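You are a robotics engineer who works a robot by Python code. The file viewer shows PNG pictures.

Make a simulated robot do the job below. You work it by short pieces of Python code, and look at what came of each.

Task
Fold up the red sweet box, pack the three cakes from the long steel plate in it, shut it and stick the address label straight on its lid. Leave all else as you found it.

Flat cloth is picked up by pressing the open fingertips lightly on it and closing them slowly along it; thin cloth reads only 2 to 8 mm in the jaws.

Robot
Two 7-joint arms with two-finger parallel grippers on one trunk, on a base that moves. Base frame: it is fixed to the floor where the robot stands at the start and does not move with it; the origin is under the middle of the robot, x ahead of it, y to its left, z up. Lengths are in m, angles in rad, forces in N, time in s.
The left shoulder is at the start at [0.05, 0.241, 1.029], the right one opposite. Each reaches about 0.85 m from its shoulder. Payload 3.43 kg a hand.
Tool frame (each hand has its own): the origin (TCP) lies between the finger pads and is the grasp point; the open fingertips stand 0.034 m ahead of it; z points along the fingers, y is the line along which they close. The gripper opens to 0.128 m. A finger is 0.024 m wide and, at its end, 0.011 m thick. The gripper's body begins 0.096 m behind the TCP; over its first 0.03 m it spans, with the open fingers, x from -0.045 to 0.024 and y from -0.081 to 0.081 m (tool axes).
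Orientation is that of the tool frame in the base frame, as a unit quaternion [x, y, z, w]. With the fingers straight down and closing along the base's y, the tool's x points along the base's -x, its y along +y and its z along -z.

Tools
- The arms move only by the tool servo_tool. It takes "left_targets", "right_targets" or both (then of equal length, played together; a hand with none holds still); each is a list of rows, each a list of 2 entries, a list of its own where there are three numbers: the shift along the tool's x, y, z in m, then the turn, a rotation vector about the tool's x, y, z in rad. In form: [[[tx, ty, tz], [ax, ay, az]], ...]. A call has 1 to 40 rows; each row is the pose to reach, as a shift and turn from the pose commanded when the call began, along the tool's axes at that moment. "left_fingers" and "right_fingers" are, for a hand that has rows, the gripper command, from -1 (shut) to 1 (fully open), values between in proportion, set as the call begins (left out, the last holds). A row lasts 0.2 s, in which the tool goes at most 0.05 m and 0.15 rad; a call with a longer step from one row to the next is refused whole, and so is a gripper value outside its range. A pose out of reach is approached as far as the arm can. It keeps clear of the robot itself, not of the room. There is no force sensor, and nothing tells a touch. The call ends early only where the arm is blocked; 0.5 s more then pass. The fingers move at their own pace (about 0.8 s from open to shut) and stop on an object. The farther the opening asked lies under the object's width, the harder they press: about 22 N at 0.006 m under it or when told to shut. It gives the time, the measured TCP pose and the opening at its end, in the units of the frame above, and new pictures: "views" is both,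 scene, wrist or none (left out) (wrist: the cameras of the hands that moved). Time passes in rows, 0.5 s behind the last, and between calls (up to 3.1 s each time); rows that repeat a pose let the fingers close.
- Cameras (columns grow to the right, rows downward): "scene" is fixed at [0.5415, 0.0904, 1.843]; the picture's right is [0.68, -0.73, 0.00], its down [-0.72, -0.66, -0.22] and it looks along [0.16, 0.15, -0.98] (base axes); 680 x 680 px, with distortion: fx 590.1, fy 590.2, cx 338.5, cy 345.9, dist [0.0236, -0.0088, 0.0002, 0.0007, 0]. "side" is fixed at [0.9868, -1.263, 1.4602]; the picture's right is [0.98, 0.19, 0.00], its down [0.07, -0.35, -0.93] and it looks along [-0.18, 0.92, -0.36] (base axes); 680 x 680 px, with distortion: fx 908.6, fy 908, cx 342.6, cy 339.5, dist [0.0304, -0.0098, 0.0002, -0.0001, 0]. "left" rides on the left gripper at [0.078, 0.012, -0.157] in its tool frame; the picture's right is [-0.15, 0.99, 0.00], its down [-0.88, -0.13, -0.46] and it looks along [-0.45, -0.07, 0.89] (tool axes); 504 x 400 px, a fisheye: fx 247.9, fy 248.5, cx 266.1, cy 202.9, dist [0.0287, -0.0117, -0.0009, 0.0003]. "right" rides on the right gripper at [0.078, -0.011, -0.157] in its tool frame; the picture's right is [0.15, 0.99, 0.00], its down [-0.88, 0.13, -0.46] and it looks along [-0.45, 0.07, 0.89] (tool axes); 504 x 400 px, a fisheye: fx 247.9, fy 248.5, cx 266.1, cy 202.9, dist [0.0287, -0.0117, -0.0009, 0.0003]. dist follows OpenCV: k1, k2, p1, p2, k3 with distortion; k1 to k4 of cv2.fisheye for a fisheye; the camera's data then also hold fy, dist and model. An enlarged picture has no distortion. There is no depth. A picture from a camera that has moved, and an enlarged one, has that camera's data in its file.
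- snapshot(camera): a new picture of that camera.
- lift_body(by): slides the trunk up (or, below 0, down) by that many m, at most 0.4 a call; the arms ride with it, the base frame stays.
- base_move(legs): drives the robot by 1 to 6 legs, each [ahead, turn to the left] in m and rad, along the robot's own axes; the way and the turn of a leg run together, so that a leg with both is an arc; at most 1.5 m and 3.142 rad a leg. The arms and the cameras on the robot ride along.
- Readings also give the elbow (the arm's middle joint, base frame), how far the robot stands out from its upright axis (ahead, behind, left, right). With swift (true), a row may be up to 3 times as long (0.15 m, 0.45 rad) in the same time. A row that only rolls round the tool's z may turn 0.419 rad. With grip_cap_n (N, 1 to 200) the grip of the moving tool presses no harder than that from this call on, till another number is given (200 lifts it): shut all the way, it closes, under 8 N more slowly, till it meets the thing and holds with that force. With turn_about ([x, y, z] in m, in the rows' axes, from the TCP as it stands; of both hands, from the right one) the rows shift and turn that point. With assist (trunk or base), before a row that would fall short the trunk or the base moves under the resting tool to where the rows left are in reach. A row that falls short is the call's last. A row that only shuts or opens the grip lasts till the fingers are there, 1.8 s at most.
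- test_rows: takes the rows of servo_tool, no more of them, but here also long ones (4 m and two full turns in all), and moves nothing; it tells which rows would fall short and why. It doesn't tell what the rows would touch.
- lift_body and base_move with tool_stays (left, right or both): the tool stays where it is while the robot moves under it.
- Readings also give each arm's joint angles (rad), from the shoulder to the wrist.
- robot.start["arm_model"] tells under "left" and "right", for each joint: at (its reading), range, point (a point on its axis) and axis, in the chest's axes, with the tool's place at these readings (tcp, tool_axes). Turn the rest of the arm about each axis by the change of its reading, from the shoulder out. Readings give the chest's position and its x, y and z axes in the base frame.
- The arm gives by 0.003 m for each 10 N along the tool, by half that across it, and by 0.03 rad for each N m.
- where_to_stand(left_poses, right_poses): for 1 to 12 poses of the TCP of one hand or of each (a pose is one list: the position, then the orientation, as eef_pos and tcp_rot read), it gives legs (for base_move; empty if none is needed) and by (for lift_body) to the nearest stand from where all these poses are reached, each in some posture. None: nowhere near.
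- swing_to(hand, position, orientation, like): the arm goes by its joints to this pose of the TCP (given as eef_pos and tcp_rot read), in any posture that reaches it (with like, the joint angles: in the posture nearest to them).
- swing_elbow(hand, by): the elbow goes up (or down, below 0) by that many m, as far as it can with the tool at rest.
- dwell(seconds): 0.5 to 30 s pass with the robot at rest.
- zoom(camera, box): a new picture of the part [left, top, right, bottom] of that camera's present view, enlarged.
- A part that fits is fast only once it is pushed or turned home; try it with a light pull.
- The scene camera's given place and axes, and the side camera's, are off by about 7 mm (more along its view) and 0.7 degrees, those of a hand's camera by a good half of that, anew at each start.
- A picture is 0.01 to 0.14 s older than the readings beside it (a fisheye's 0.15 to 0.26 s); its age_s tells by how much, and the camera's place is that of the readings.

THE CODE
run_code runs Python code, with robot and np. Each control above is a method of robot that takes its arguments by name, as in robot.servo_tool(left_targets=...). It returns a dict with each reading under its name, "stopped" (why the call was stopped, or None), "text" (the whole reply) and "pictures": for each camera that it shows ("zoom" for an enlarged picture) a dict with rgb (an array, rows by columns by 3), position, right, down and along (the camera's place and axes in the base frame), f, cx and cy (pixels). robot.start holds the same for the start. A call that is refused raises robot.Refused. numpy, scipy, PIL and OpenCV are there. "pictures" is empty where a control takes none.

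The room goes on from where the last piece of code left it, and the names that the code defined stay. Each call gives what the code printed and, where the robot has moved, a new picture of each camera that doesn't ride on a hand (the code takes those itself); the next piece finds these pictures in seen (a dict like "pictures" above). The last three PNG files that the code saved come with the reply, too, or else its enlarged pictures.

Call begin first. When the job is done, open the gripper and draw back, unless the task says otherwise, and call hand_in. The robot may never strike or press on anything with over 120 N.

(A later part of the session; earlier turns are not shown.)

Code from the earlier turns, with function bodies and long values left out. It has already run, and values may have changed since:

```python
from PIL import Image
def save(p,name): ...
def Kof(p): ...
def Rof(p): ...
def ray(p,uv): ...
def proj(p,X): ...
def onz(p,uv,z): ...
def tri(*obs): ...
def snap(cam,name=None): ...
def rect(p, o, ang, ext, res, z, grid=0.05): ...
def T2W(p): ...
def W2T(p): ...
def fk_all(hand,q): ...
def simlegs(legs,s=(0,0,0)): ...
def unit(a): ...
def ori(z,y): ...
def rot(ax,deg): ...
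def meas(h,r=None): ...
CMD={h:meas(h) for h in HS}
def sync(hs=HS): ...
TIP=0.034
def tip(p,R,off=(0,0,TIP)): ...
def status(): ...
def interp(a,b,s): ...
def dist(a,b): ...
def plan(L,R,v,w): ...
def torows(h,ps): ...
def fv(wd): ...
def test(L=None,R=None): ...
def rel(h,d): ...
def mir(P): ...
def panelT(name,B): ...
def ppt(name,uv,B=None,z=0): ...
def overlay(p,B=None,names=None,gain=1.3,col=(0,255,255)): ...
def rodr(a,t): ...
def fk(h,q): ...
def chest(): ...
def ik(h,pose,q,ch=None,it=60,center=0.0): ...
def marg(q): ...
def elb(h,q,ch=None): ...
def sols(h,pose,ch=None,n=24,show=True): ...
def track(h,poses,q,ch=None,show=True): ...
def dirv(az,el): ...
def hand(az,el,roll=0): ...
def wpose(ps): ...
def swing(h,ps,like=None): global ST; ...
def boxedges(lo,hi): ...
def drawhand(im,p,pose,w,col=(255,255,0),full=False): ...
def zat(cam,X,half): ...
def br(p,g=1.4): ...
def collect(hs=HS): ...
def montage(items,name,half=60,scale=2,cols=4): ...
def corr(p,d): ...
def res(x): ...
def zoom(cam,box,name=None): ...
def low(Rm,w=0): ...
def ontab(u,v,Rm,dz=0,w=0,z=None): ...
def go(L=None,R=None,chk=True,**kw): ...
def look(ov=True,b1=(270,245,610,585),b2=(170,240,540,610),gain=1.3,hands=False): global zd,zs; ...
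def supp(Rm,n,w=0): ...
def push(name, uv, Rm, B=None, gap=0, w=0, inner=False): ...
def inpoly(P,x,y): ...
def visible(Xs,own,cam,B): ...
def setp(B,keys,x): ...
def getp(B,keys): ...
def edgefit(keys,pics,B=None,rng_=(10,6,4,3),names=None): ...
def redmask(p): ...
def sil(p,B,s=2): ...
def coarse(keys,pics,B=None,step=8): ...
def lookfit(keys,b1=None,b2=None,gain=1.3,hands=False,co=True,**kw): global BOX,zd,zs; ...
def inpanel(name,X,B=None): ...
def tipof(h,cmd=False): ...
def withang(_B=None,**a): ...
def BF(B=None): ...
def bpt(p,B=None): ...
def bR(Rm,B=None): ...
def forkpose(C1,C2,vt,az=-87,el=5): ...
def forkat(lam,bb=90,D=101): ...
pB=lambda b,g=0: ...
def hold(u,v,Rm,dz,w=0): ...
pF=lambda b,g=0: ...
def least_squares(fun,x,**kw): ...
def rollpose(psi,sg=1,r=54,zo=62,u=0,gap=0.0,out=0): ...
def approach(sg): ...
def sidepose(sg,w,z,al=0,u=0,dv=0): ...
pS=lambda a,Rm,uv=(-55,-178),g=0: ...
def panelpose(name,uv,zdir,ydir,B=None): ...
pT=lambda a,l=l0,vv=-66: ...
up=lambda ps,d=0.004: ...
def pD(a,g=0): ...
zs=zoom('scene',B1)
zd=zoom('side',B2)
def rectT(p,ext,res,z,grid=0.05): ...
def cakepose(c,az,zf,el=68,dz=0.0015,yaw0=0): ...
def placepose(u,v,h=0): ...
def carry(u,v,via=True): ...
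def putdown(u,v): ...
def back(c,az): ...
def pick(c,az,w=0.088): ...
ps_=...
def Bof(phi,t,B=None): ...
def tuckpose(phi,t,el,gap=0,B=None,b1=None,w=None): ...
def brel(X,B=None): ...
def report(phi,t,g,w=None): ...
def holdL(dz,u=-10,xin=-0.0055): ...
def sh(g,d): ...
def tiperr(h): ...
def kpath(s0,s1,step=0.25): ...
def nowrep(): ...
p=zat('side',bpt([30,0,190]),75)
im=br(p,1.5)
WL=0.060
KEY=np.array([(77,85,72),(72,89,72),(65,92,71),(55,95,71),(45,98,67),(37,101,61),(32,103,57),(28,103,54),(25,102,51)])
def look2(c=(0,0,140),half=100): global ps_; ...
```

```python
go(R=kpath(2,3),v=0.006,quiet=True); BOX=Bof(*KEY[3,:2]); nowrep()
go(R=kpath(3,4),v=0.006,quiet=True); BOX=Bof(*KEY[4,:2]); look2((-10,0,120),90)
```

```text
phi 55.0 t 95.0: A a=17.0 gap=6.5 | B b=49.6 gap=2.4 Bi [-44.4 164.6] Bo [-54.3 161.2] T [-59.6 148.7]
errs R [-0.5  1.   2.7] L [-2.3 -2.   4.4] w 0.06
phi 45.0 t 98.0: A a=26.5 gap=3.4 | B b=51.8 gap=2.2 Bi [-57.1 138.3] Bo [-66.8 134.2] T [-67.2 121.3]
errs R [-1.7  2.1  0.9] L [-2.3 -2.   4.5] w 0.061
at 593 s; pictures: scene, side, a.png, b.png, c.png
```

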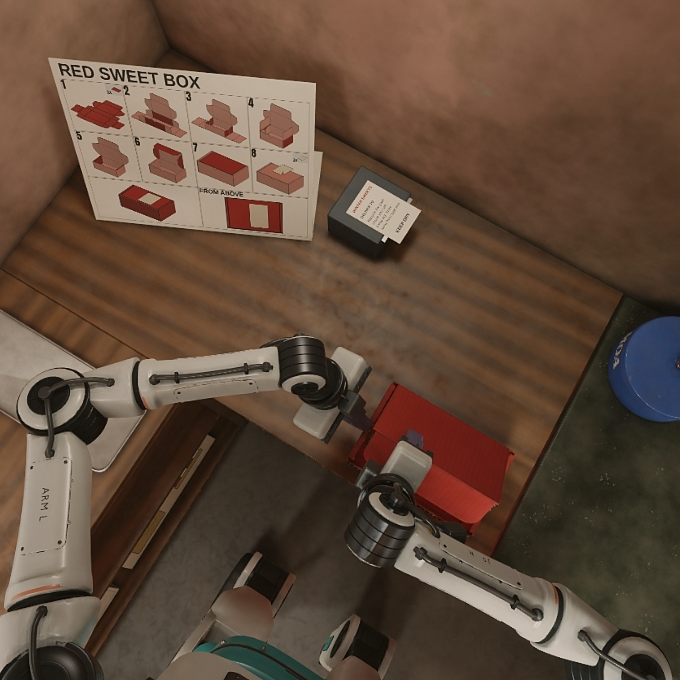

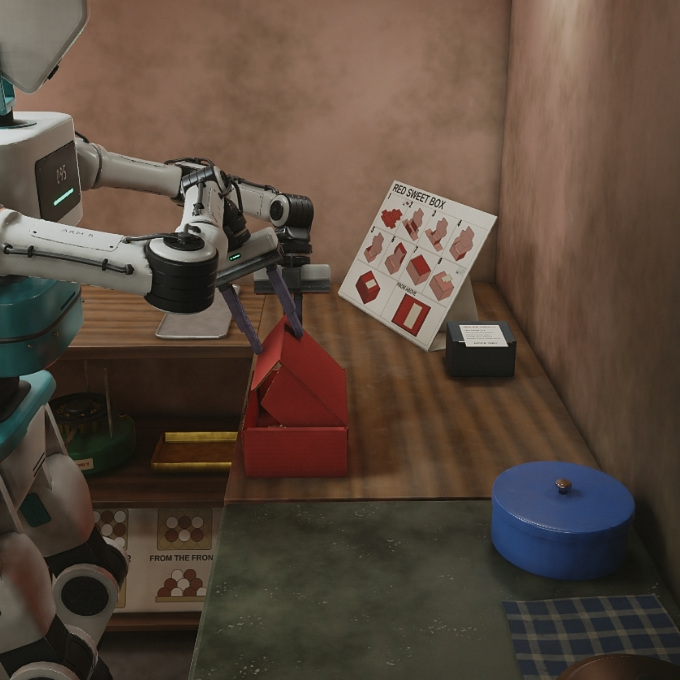

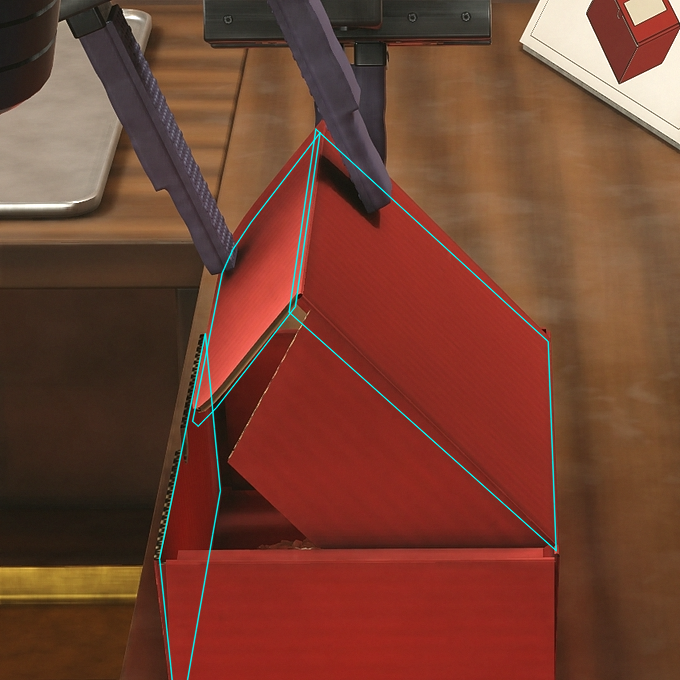

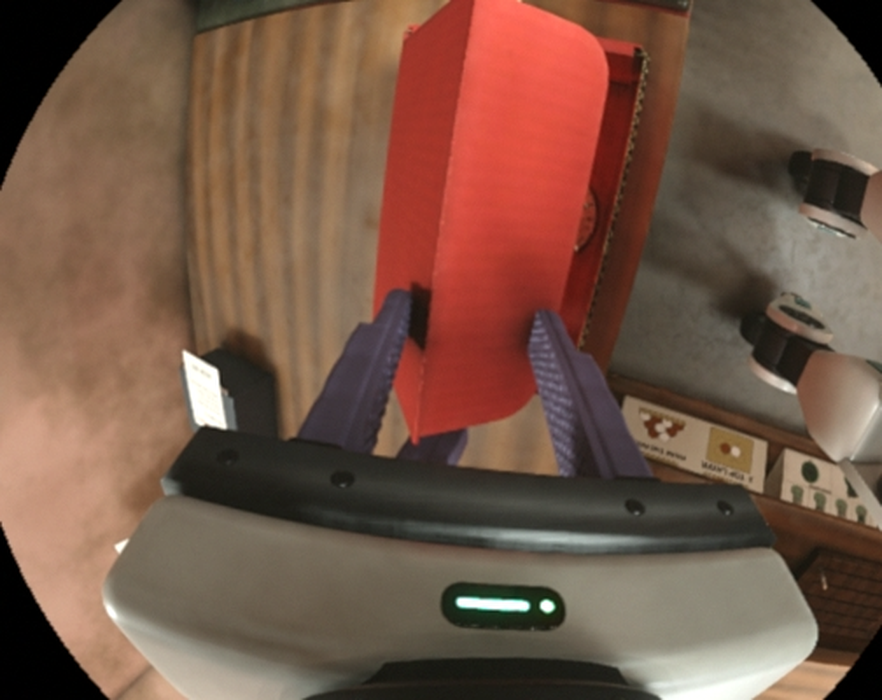

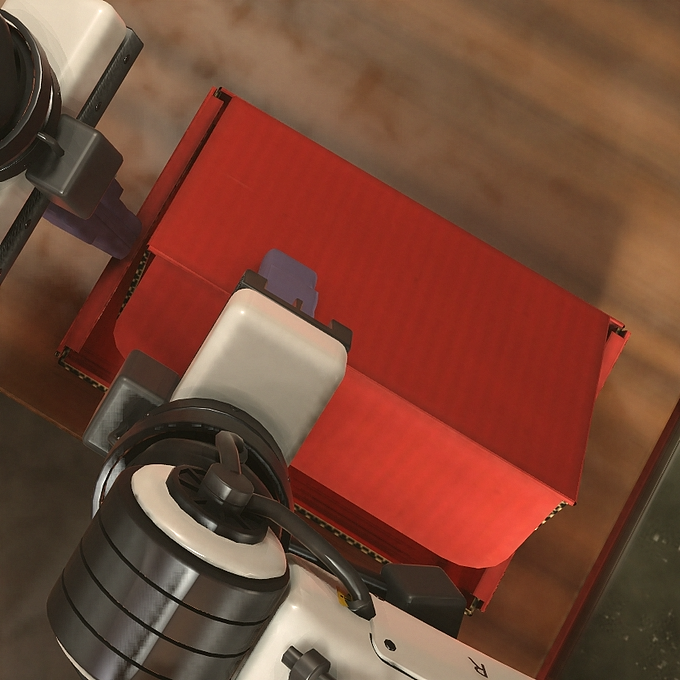

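```python
go(R=kpath(4,6),v=0.005,quiet=True); BOX=Bof(*KEY[6,:2]); look2((-40,-40,100),65)
```

```text
phi 32.0 t 103.0: A a=34.3 gap=4.0 | B b=50.1 gap=1.3 Bi [-62.2 105.6] Bo [-71.   99.9] T [-67.9  85. ]
errs R [-0.7  1.4  1.4] L [-2.3 -2.1  4.5] w 0.0605
at 596 s; pictures: scene, side, a.png, b.png, c.png
```

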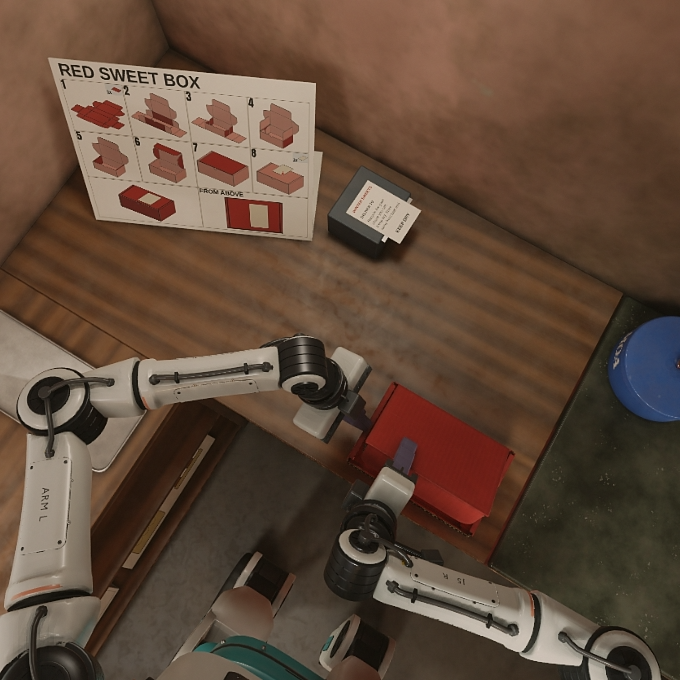

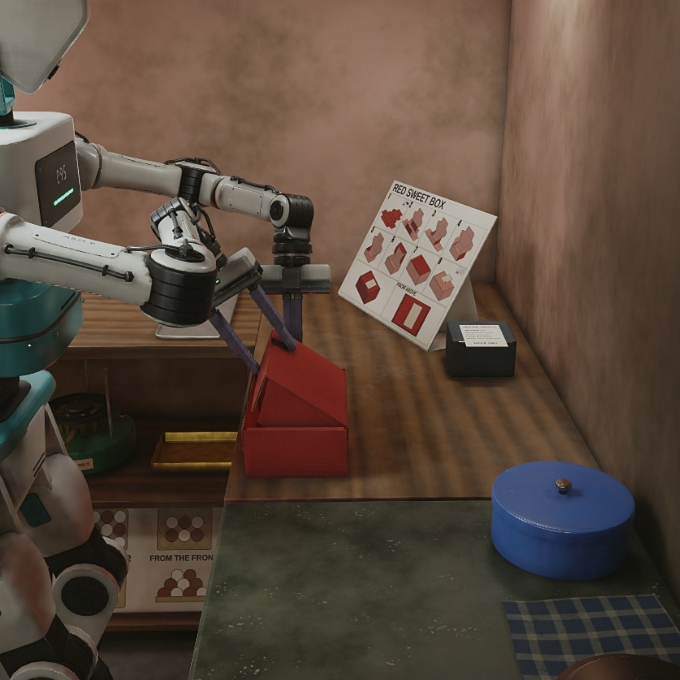

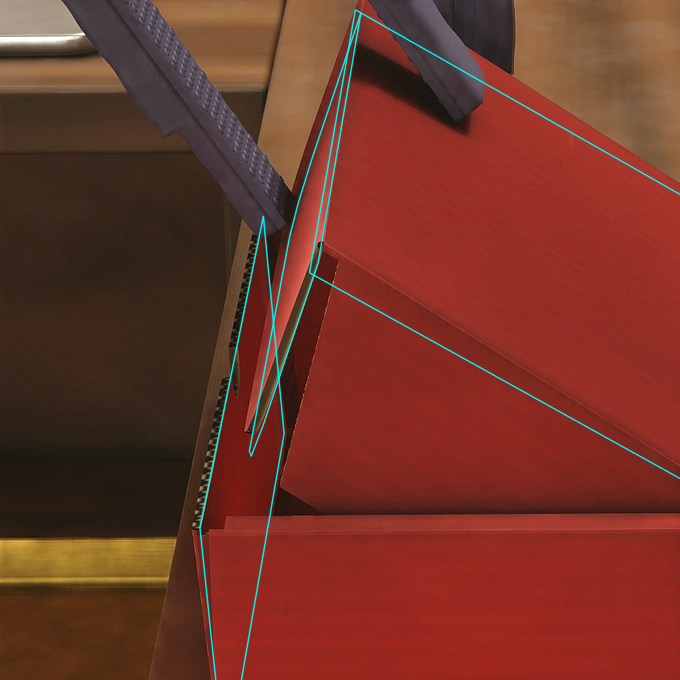

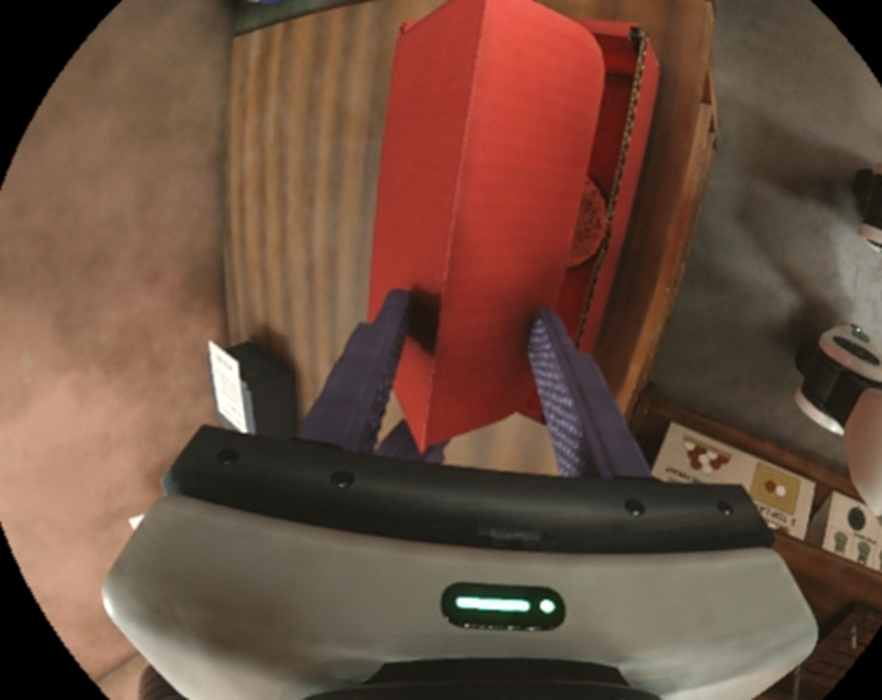

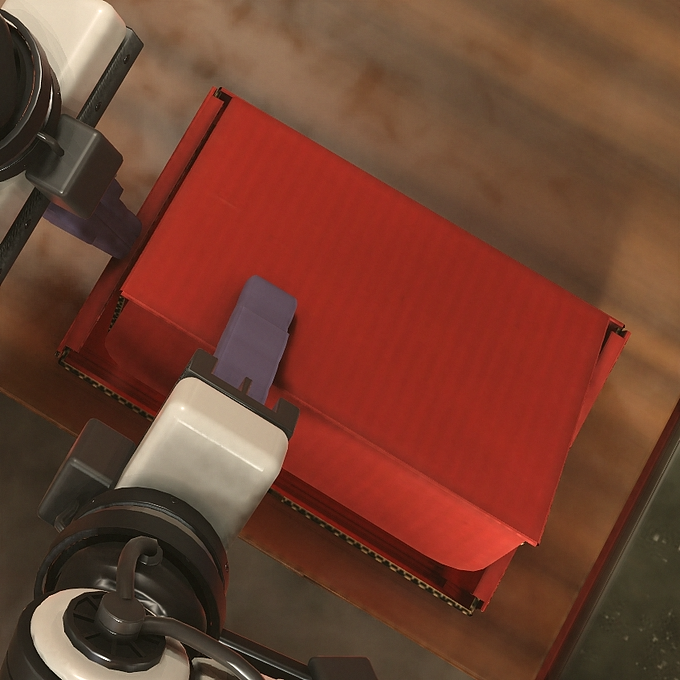

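```python
go(R=kpath(6,8),v=0.004,quiet=True); BOX=Bof(*KEY[8,:2]); look2((-40,-40,100),65)
C=Bof(25,102); g=tuckpose(*KEY[8]); Rp,tp=panelT('lid',C); Aloc=(g[0]+g[1]@np.array([0,-WL/2,TIP])-tp)@Rp*1000; print(Aloc)
def apose(phi,el):
    C=Bof(phi,95); return tip(ppt('lid',Aloc[:2],C,z=Aloc[2]),bR(hand(0,el,-90)),off=(0,-WL/2,TIP))
def tfit(phi):
    for t in np.arange(75,110,0.25):
        T=brel(ppt('tuck',(366.5,0),Bof(phi,t),z=-2.8))
        if T[0]>-72.6-4*T[2]/77: return t
AK=[(25,51),(23.5,54),(22,58),(20,64),(17,72),(13,80),(8,86),(4,90),(0,92)]
for ph,el in AK: report(ph,tfit(ph),apose(ph,el))
```

```text
phi 25.0 t 102.0: A a=35.4 gap=2.6 | B b=51.4 gap=0.5 Bi [-65.2  87. ] Bo [-73.3  80.4] T [-69.1  67.4]
errs R [-0.3  0.9  0. ] L [-2.3 -2.1  4.5] w 0.0608
[259.5146  45.      -5.151 ]
phi 25.0 t 96.2: A a=35.5 gap=2.4 | B b=50.9 gap=-5.1 Bi [-64.5  87.3] Bo [-72.7  80.7] T [-76.   69.5]
phi 23.5 t 96.2: A a=35.5 gap=2.4 | B b=48.3 gap=-1.2 Bi [-67.7  87.2] Bo [-76.2  81.1] T [-75.8  65.4]
phi 22.0 t 96.0: A a=35.5 gap=2.4 | B b=44.6 gap=3.0 Bi [-71.2  88.1] Bo [-80.1  82.6] T [-75.7  61.5]
phi 20.0 t 95.8: A a=35.5 gap=2.4 | B b=38.6 gap=8.7 Bi [-75.8  90.2] Bo [-85.2  85.6] T [-75.4  56.2]
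phi 17.0 t 95.0: A a=35.5 gap=2.4 | B b=29.4 gap=14.8 Bi [-80.9  92.6] Bo [-90.9  89.4] T [-75.1  48.4]
phi 13.0 t 93.8: A a=35.5 gap=2.4 | B b=18.4 gap=19.5 Bi [-85.1  93.5] Bo [-95.4  91.7] T [-74.3  38. ]
phi 8.0 t 91.0: A a=35.5 gap=2.4 | B b=8.4 gap=21.9 Bi [-87.9  90.6] Bo [-98.4  89.8] T [-73.9  25.2]
phi 4.0 t 88.2: A a=35.5 gap=2.4 | B b=1.2 gap=22.9 Bi [-89.1  87.3] Bo [-99.6  87.3] T [-73.4  15.1]
phi 0.0 t 85.0: A a=35.5 gap=2.0 | B b=-3.6 gap=23.4 Bi [-89.6  81.9] Bo [-100.1   82.2] T [-72.8   5. ]
at 597 s; pictures: scene, side, a.png, b.png, c.png
```

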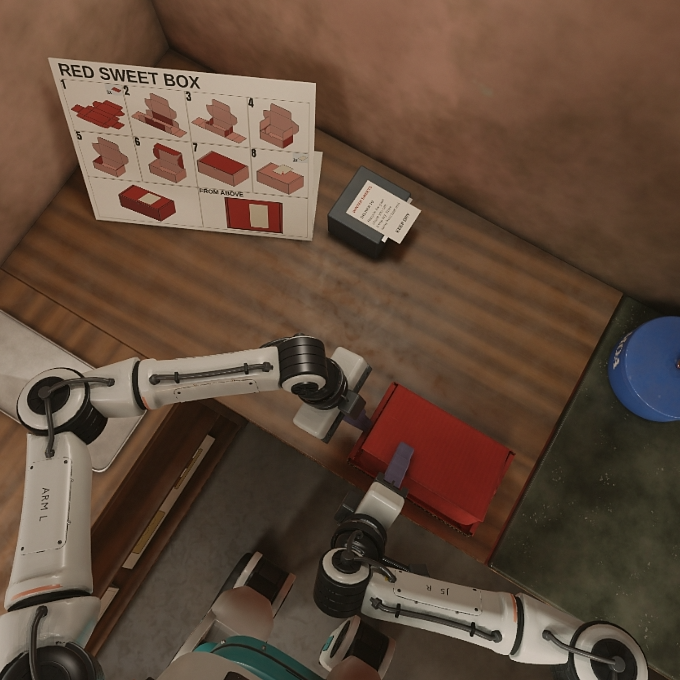

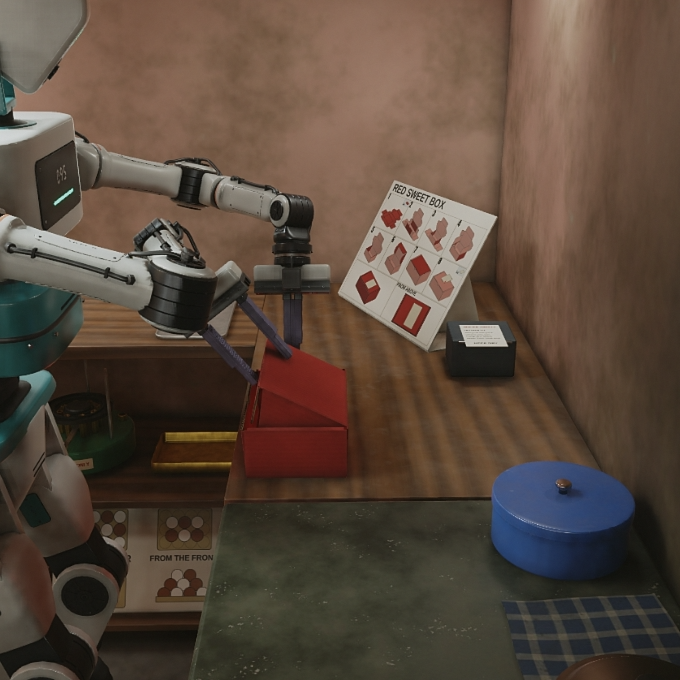

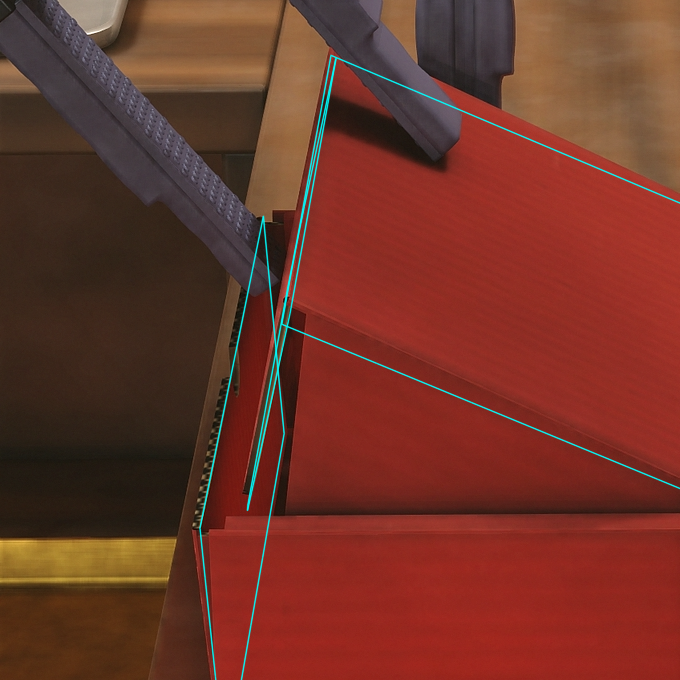

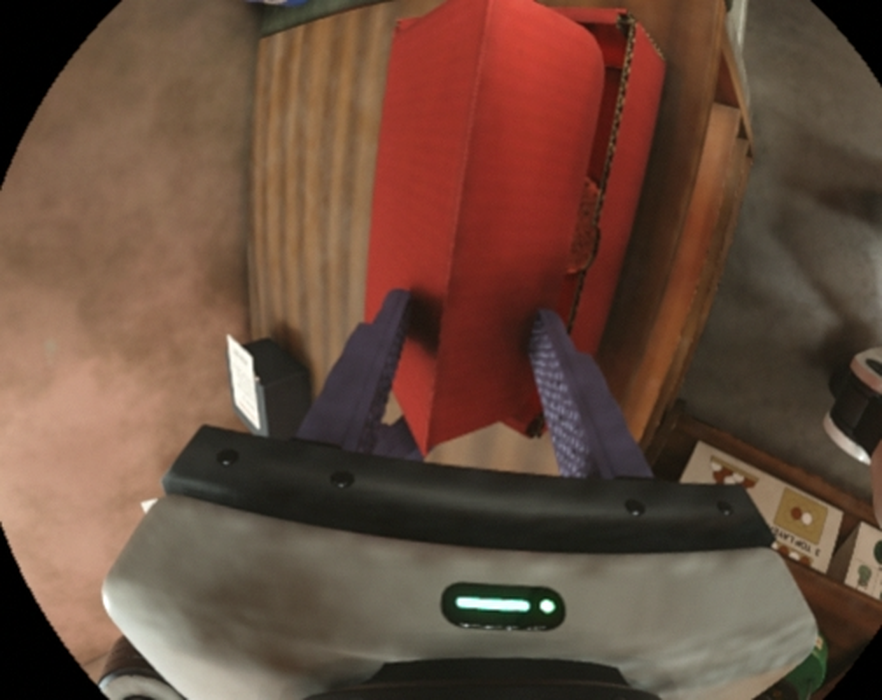

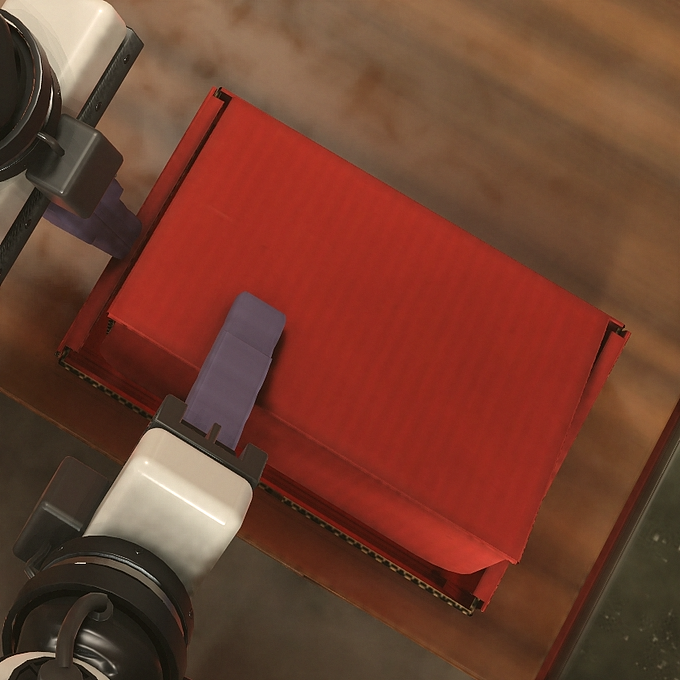

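```python
AK=[(24,51),(22.5,54),(21,58),(19,64),(16.5,71),(13,78)]
for ph,el in AK: report(ph,tfit(ph),apose(ph,el))
go(R=[apose(*k) for k in AK[:3]],v=0.003,w=0.03,quiet=True); print(tiperr('right'))
go(R=[apose(*k) for k in AK[3:]],v=0.004,w=0.04,quiet=True)
BOX=Bof(14,tfit(14)); look2((-40,-40,90),65)
```

```text
phi 24.0 t 96.2: A a=35.5 gap=2.4 | B b=50.4 gap=-4.2 Bi [-65.4  85.6] Bo [-73.5  79. ] T [-75.9  66.8]
phi 22.5 t 96.2: A a=35.5 gap=2.4 | B b=47.6 gap=-0.4 Bi [-68.5  85.5] Bo [-77.   79.4] T [-75.6  62.7]
phi 21.0 t 96.0: A a=35.5 gap=2.4 | B b=43.9 gap=3.8 Bi [-72.   86.4] Bo [-80.9  80.9] T [-75.5  58.8]
phi 19.0 t 95.5: A a=35.5 gap=2.4 | B b=37.9 gap=9.2 Bi [-76.4  88.4] Bo [-85.9  83.8] T [-75.4  53.6]
phi 16.5 t 95.0: A a=35.5 gap=2.4 | B b=29.9 gap=14.6 Bi [-80.8  90.7] Bo [-90.8  87.3] T [-74.9  47. ]
phi 13.0 t 93.8: A a=35.5 gap=2.4 | B b=20.4 gap=18.8 Bi [-84.7  91.5] Bo [-95.   89.3] T [-74.3  38. ]
[1.8 2.4 1.8]
phi 14.0 t 94.0: A a=34.5 gap=1.7 | B b=22.0 gap=19.4 Bi [-85.2  92.7] Bo [-95.5  90.5] T [-74.7  40.6]
errs R [-0.5  0.7  1.3] L [-2.3 -2.   4.4] w 0.06
at 601 s; pictures: scene, side, a.png, b.png, c.png
```

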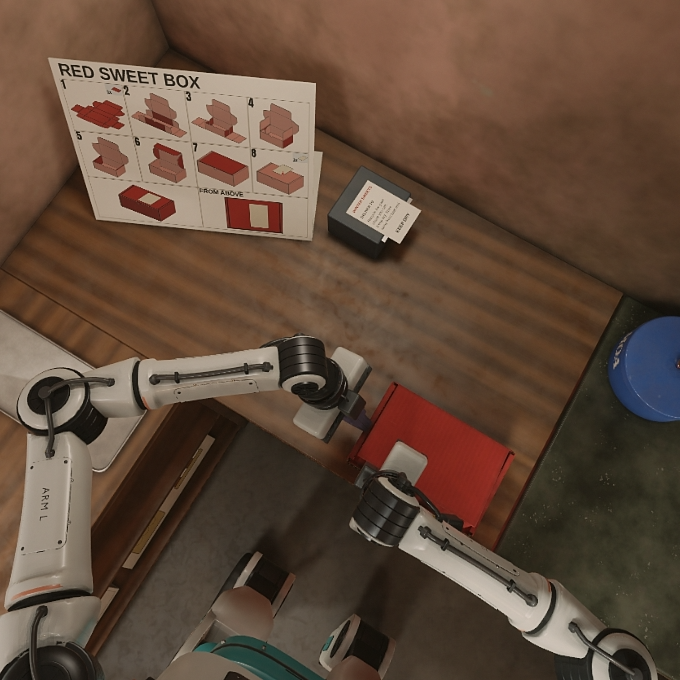

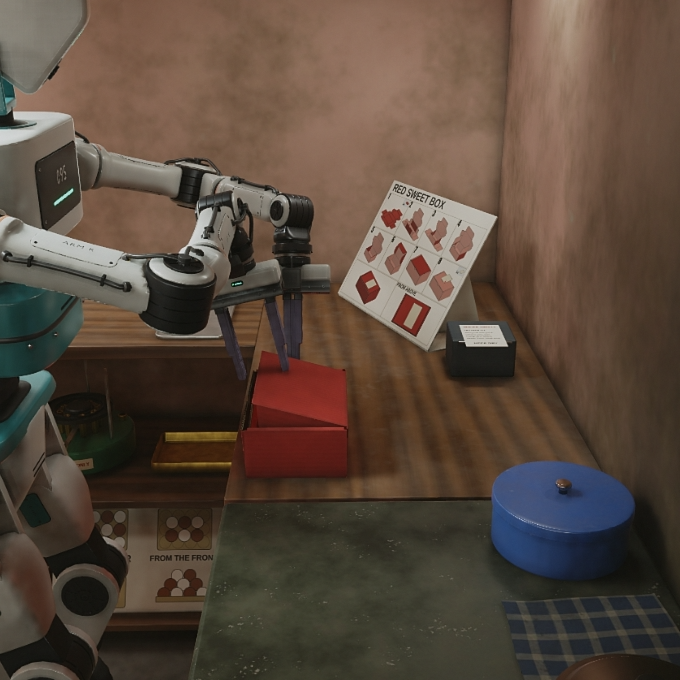

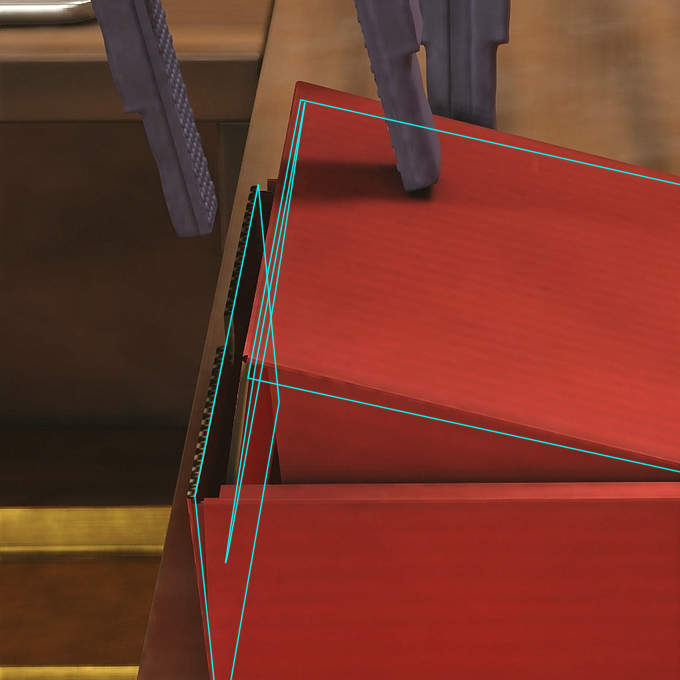

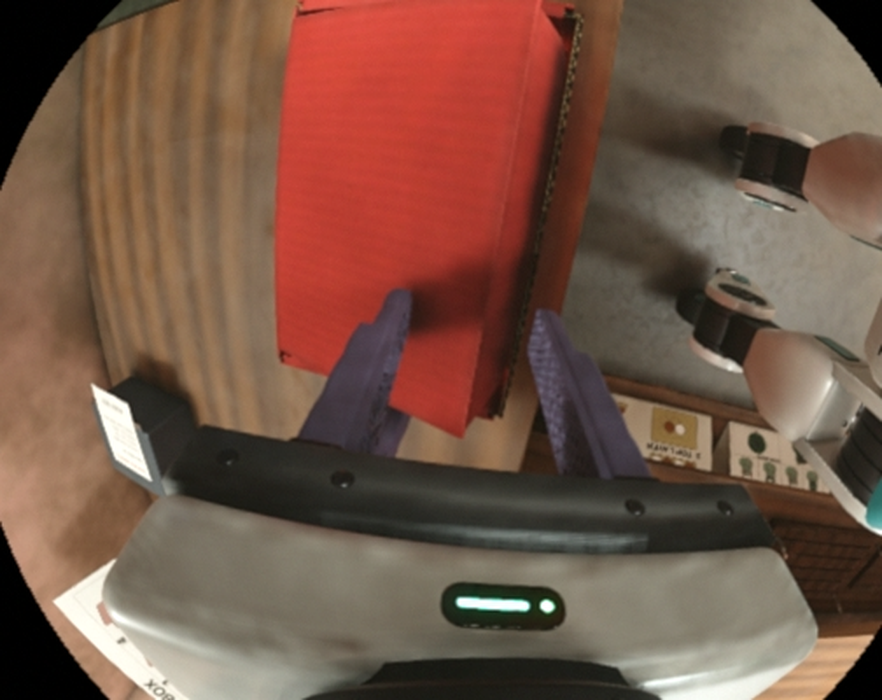

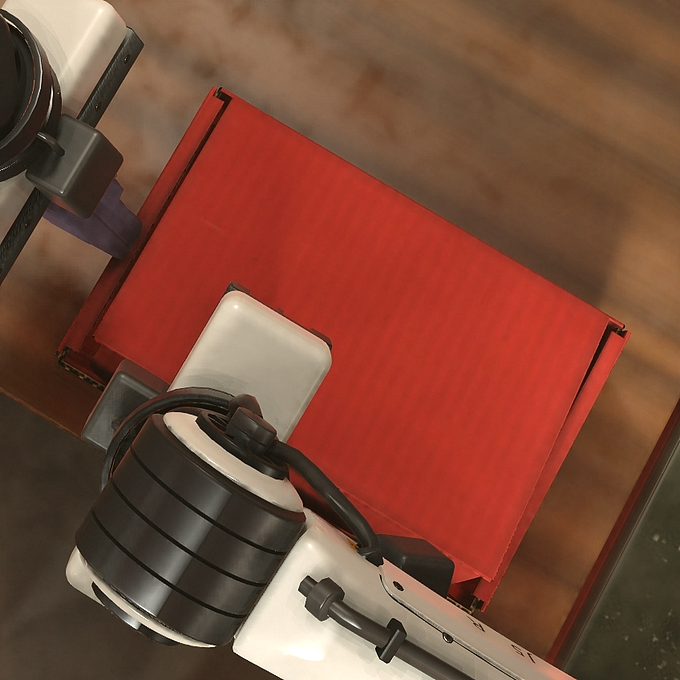

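```python
go(R=[apose(10,82),apose(6,85),apose(3,86)],v=0.004,w=0.04,quiet=True); print(tiperr('right'))
for ph in (1,-0.5,-1.5):
    go(R=apose(ph,86),v=0.002,quiet=True); p,Rm=meas('right'); print(ph,tiperr('right'),brel(p+Rm@np.array([0,-WL/2,TIP])).round(1))
BOX=Bof(0,86); look2((-10,-40,70),85)
```

```text
[0.4 1.3 1.9]
1 [-0.4  0.   0.6] [-29.9  45.1  82.5]
-0.5 [1.2 1.3 1. ] [-28.5  46.3  80. ]
-1.5 [ 0.6 -0.3  0.6] [-29.1  44.7  77.7]
phi 0.0 t 86.0: A a=36.1 gap=0.3 | B b=4.7 gap=22.2 Bi [-89.   73.1] Bo [-99.5  72.2] T [-71.5   4.8]
errs R [ 0.6 -0.3  0.6] L [-2.3 -2.1  4.4] w 0.0602
at 605 s; pictures: scene, side, a.png, b.png, c.png
```

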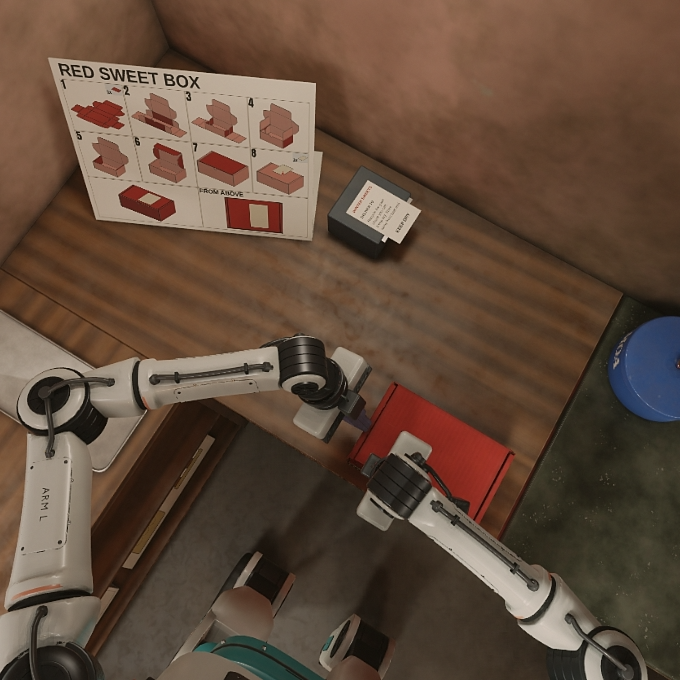

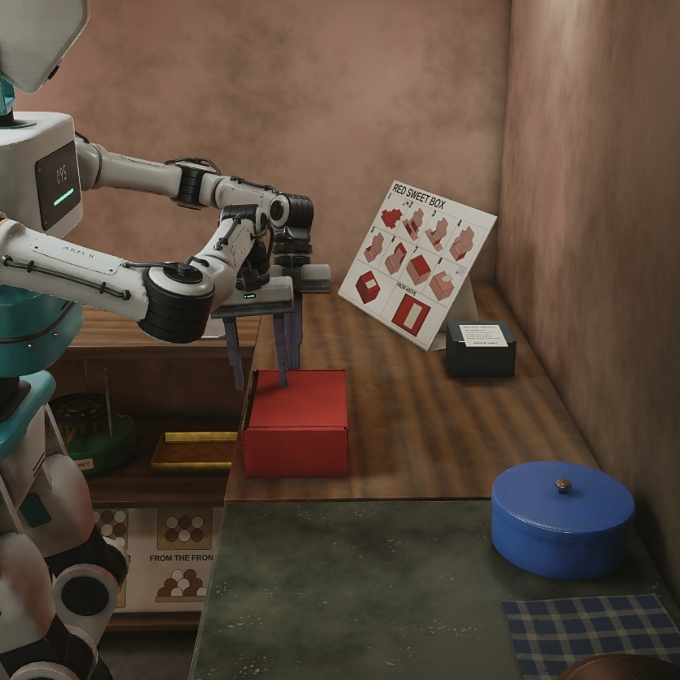

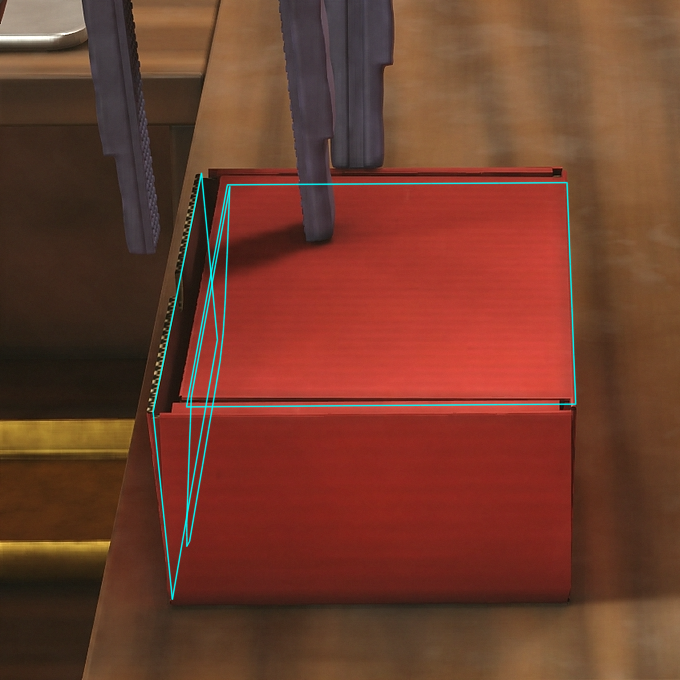

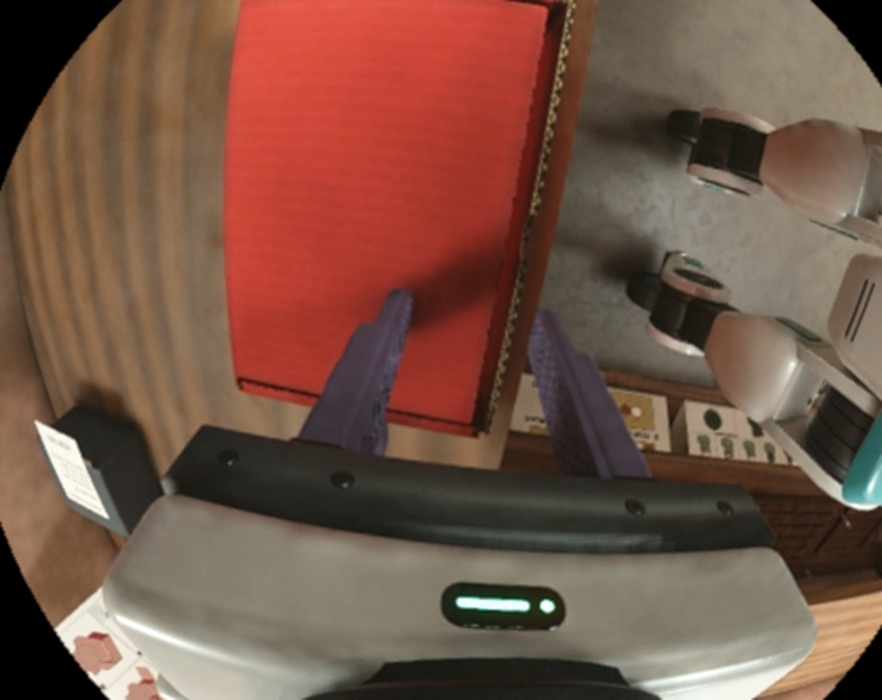

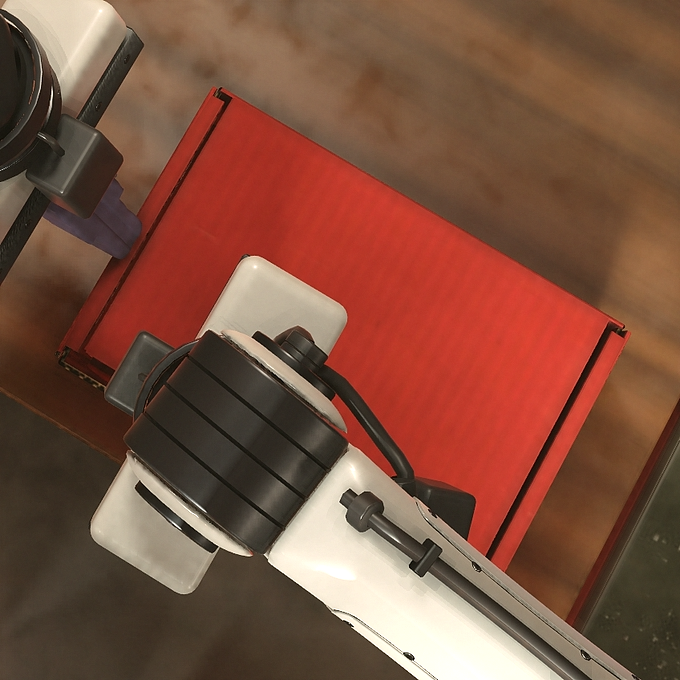

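```python
for ph in (-2.5,-3.5,-4.5):
    go(R=apose(ph,86),v=0.002,quiet=True); p,Rm=meas('right'); e=tiperr('right'); print(ph,e,brel(p+Rm@np.array([0,-WL/2,TIP])).round(1))
    if e[2]>2.6: break
ST=robot.dwell(seconds=2)
go(R=apose(3,86),v=0.002,quiet=True)
p=zat('side',bpt((-10,-40,70)),85); Image.fromarray(br(p,1.5)).save('b.png')
go(R=apose(10,86),v=0.004,quiet=True)
ST=robot.dwell(seconds=2)
p=zat('side',bpt((-10,-40,70)),85); Image.fromarray(br(p,1.5)).save('c.png')
```

```text
-2.5 [0.2 1.5 1.8] [-29.4  46.6  77.1]
-3.5 [1.2 0.7 1.7] [-28.4  45.8  75.1]
-4.5 [-0.1  0.5  2.4] [-29.7  45.6  73.9]
at 614 s; pictures: scene, side, b.png, c.png
```

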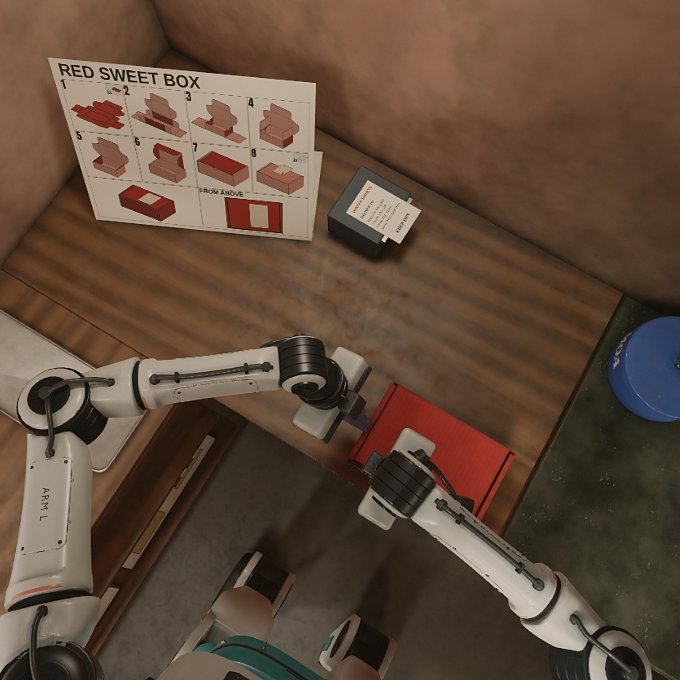

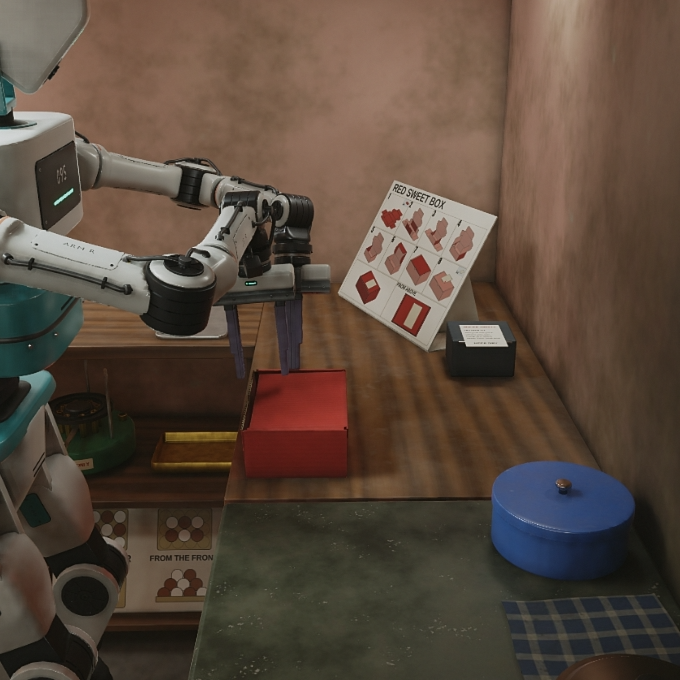

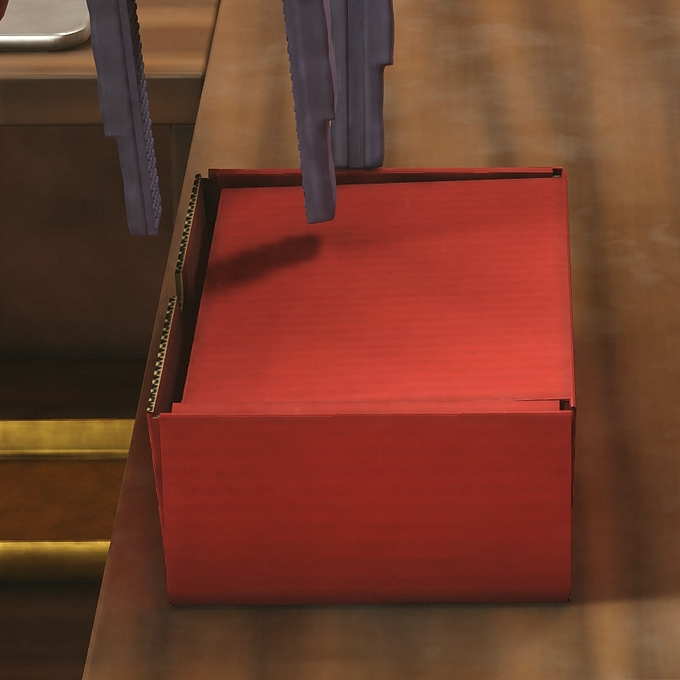

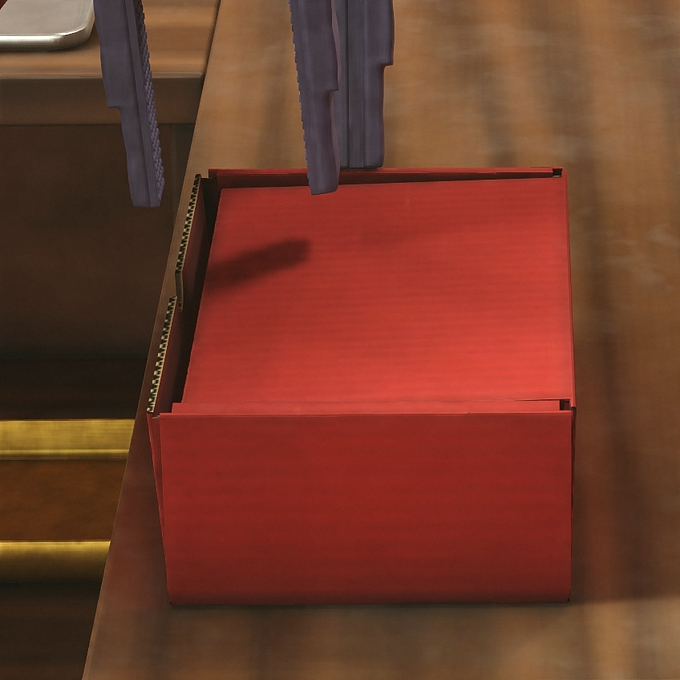

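```python
go(L=sh(holdL(4),[0,1.4,0]),v=0.003,quiet=True)
go(L=sh(holdL(60),[0,20,0]),R=sh(apose(10,86),[0,0,50]),v=0.015,quiet=True)
go(L=tip([-0.06,0.30,0.95],hand(-45,68)),R=tip([-0.06,-0.22,0.95],hand(30,70,-45)),v=0.03)
BOX=Bof(-1.5,85)
p=zat('scene',bpt([0,0,70]),95); Image.fromarray(br(p,1.4)).save('a.png'); pbox=p
LC=np.array([0.313,0.30,0.8555])
pl1=zat('scene',LC,57); Image.fromarray(br(pl1,1.3)).save('b.png')
pl2=zat('side',LC-[0,0,0.02],57); Image.fromarray(br(pl2,1.5)).save('c.png')
```

```text
left tip [-61.5 299.5 948.9] err [-1.5 -0.4 -1. ] rerr [-0.2 -0.3 -0. ] w 0.0001 q [ 1.23  1.32 -1.19  2.08  1.54 -1.27 -0.05]
right tip [ -59.2 -217.9  951.6] err [0.9 2.2 1.6] rerr [-0.3 -0.1  0.2] w 0.0603 q [ 1.19  1.15 -1.1   2.16  1.35 -1.44 -0.35]
chest [-0.511   0.0194  1.1973] t 618.7
at 619 s; pictures: scene, side, a.png, b.png, c.png
```

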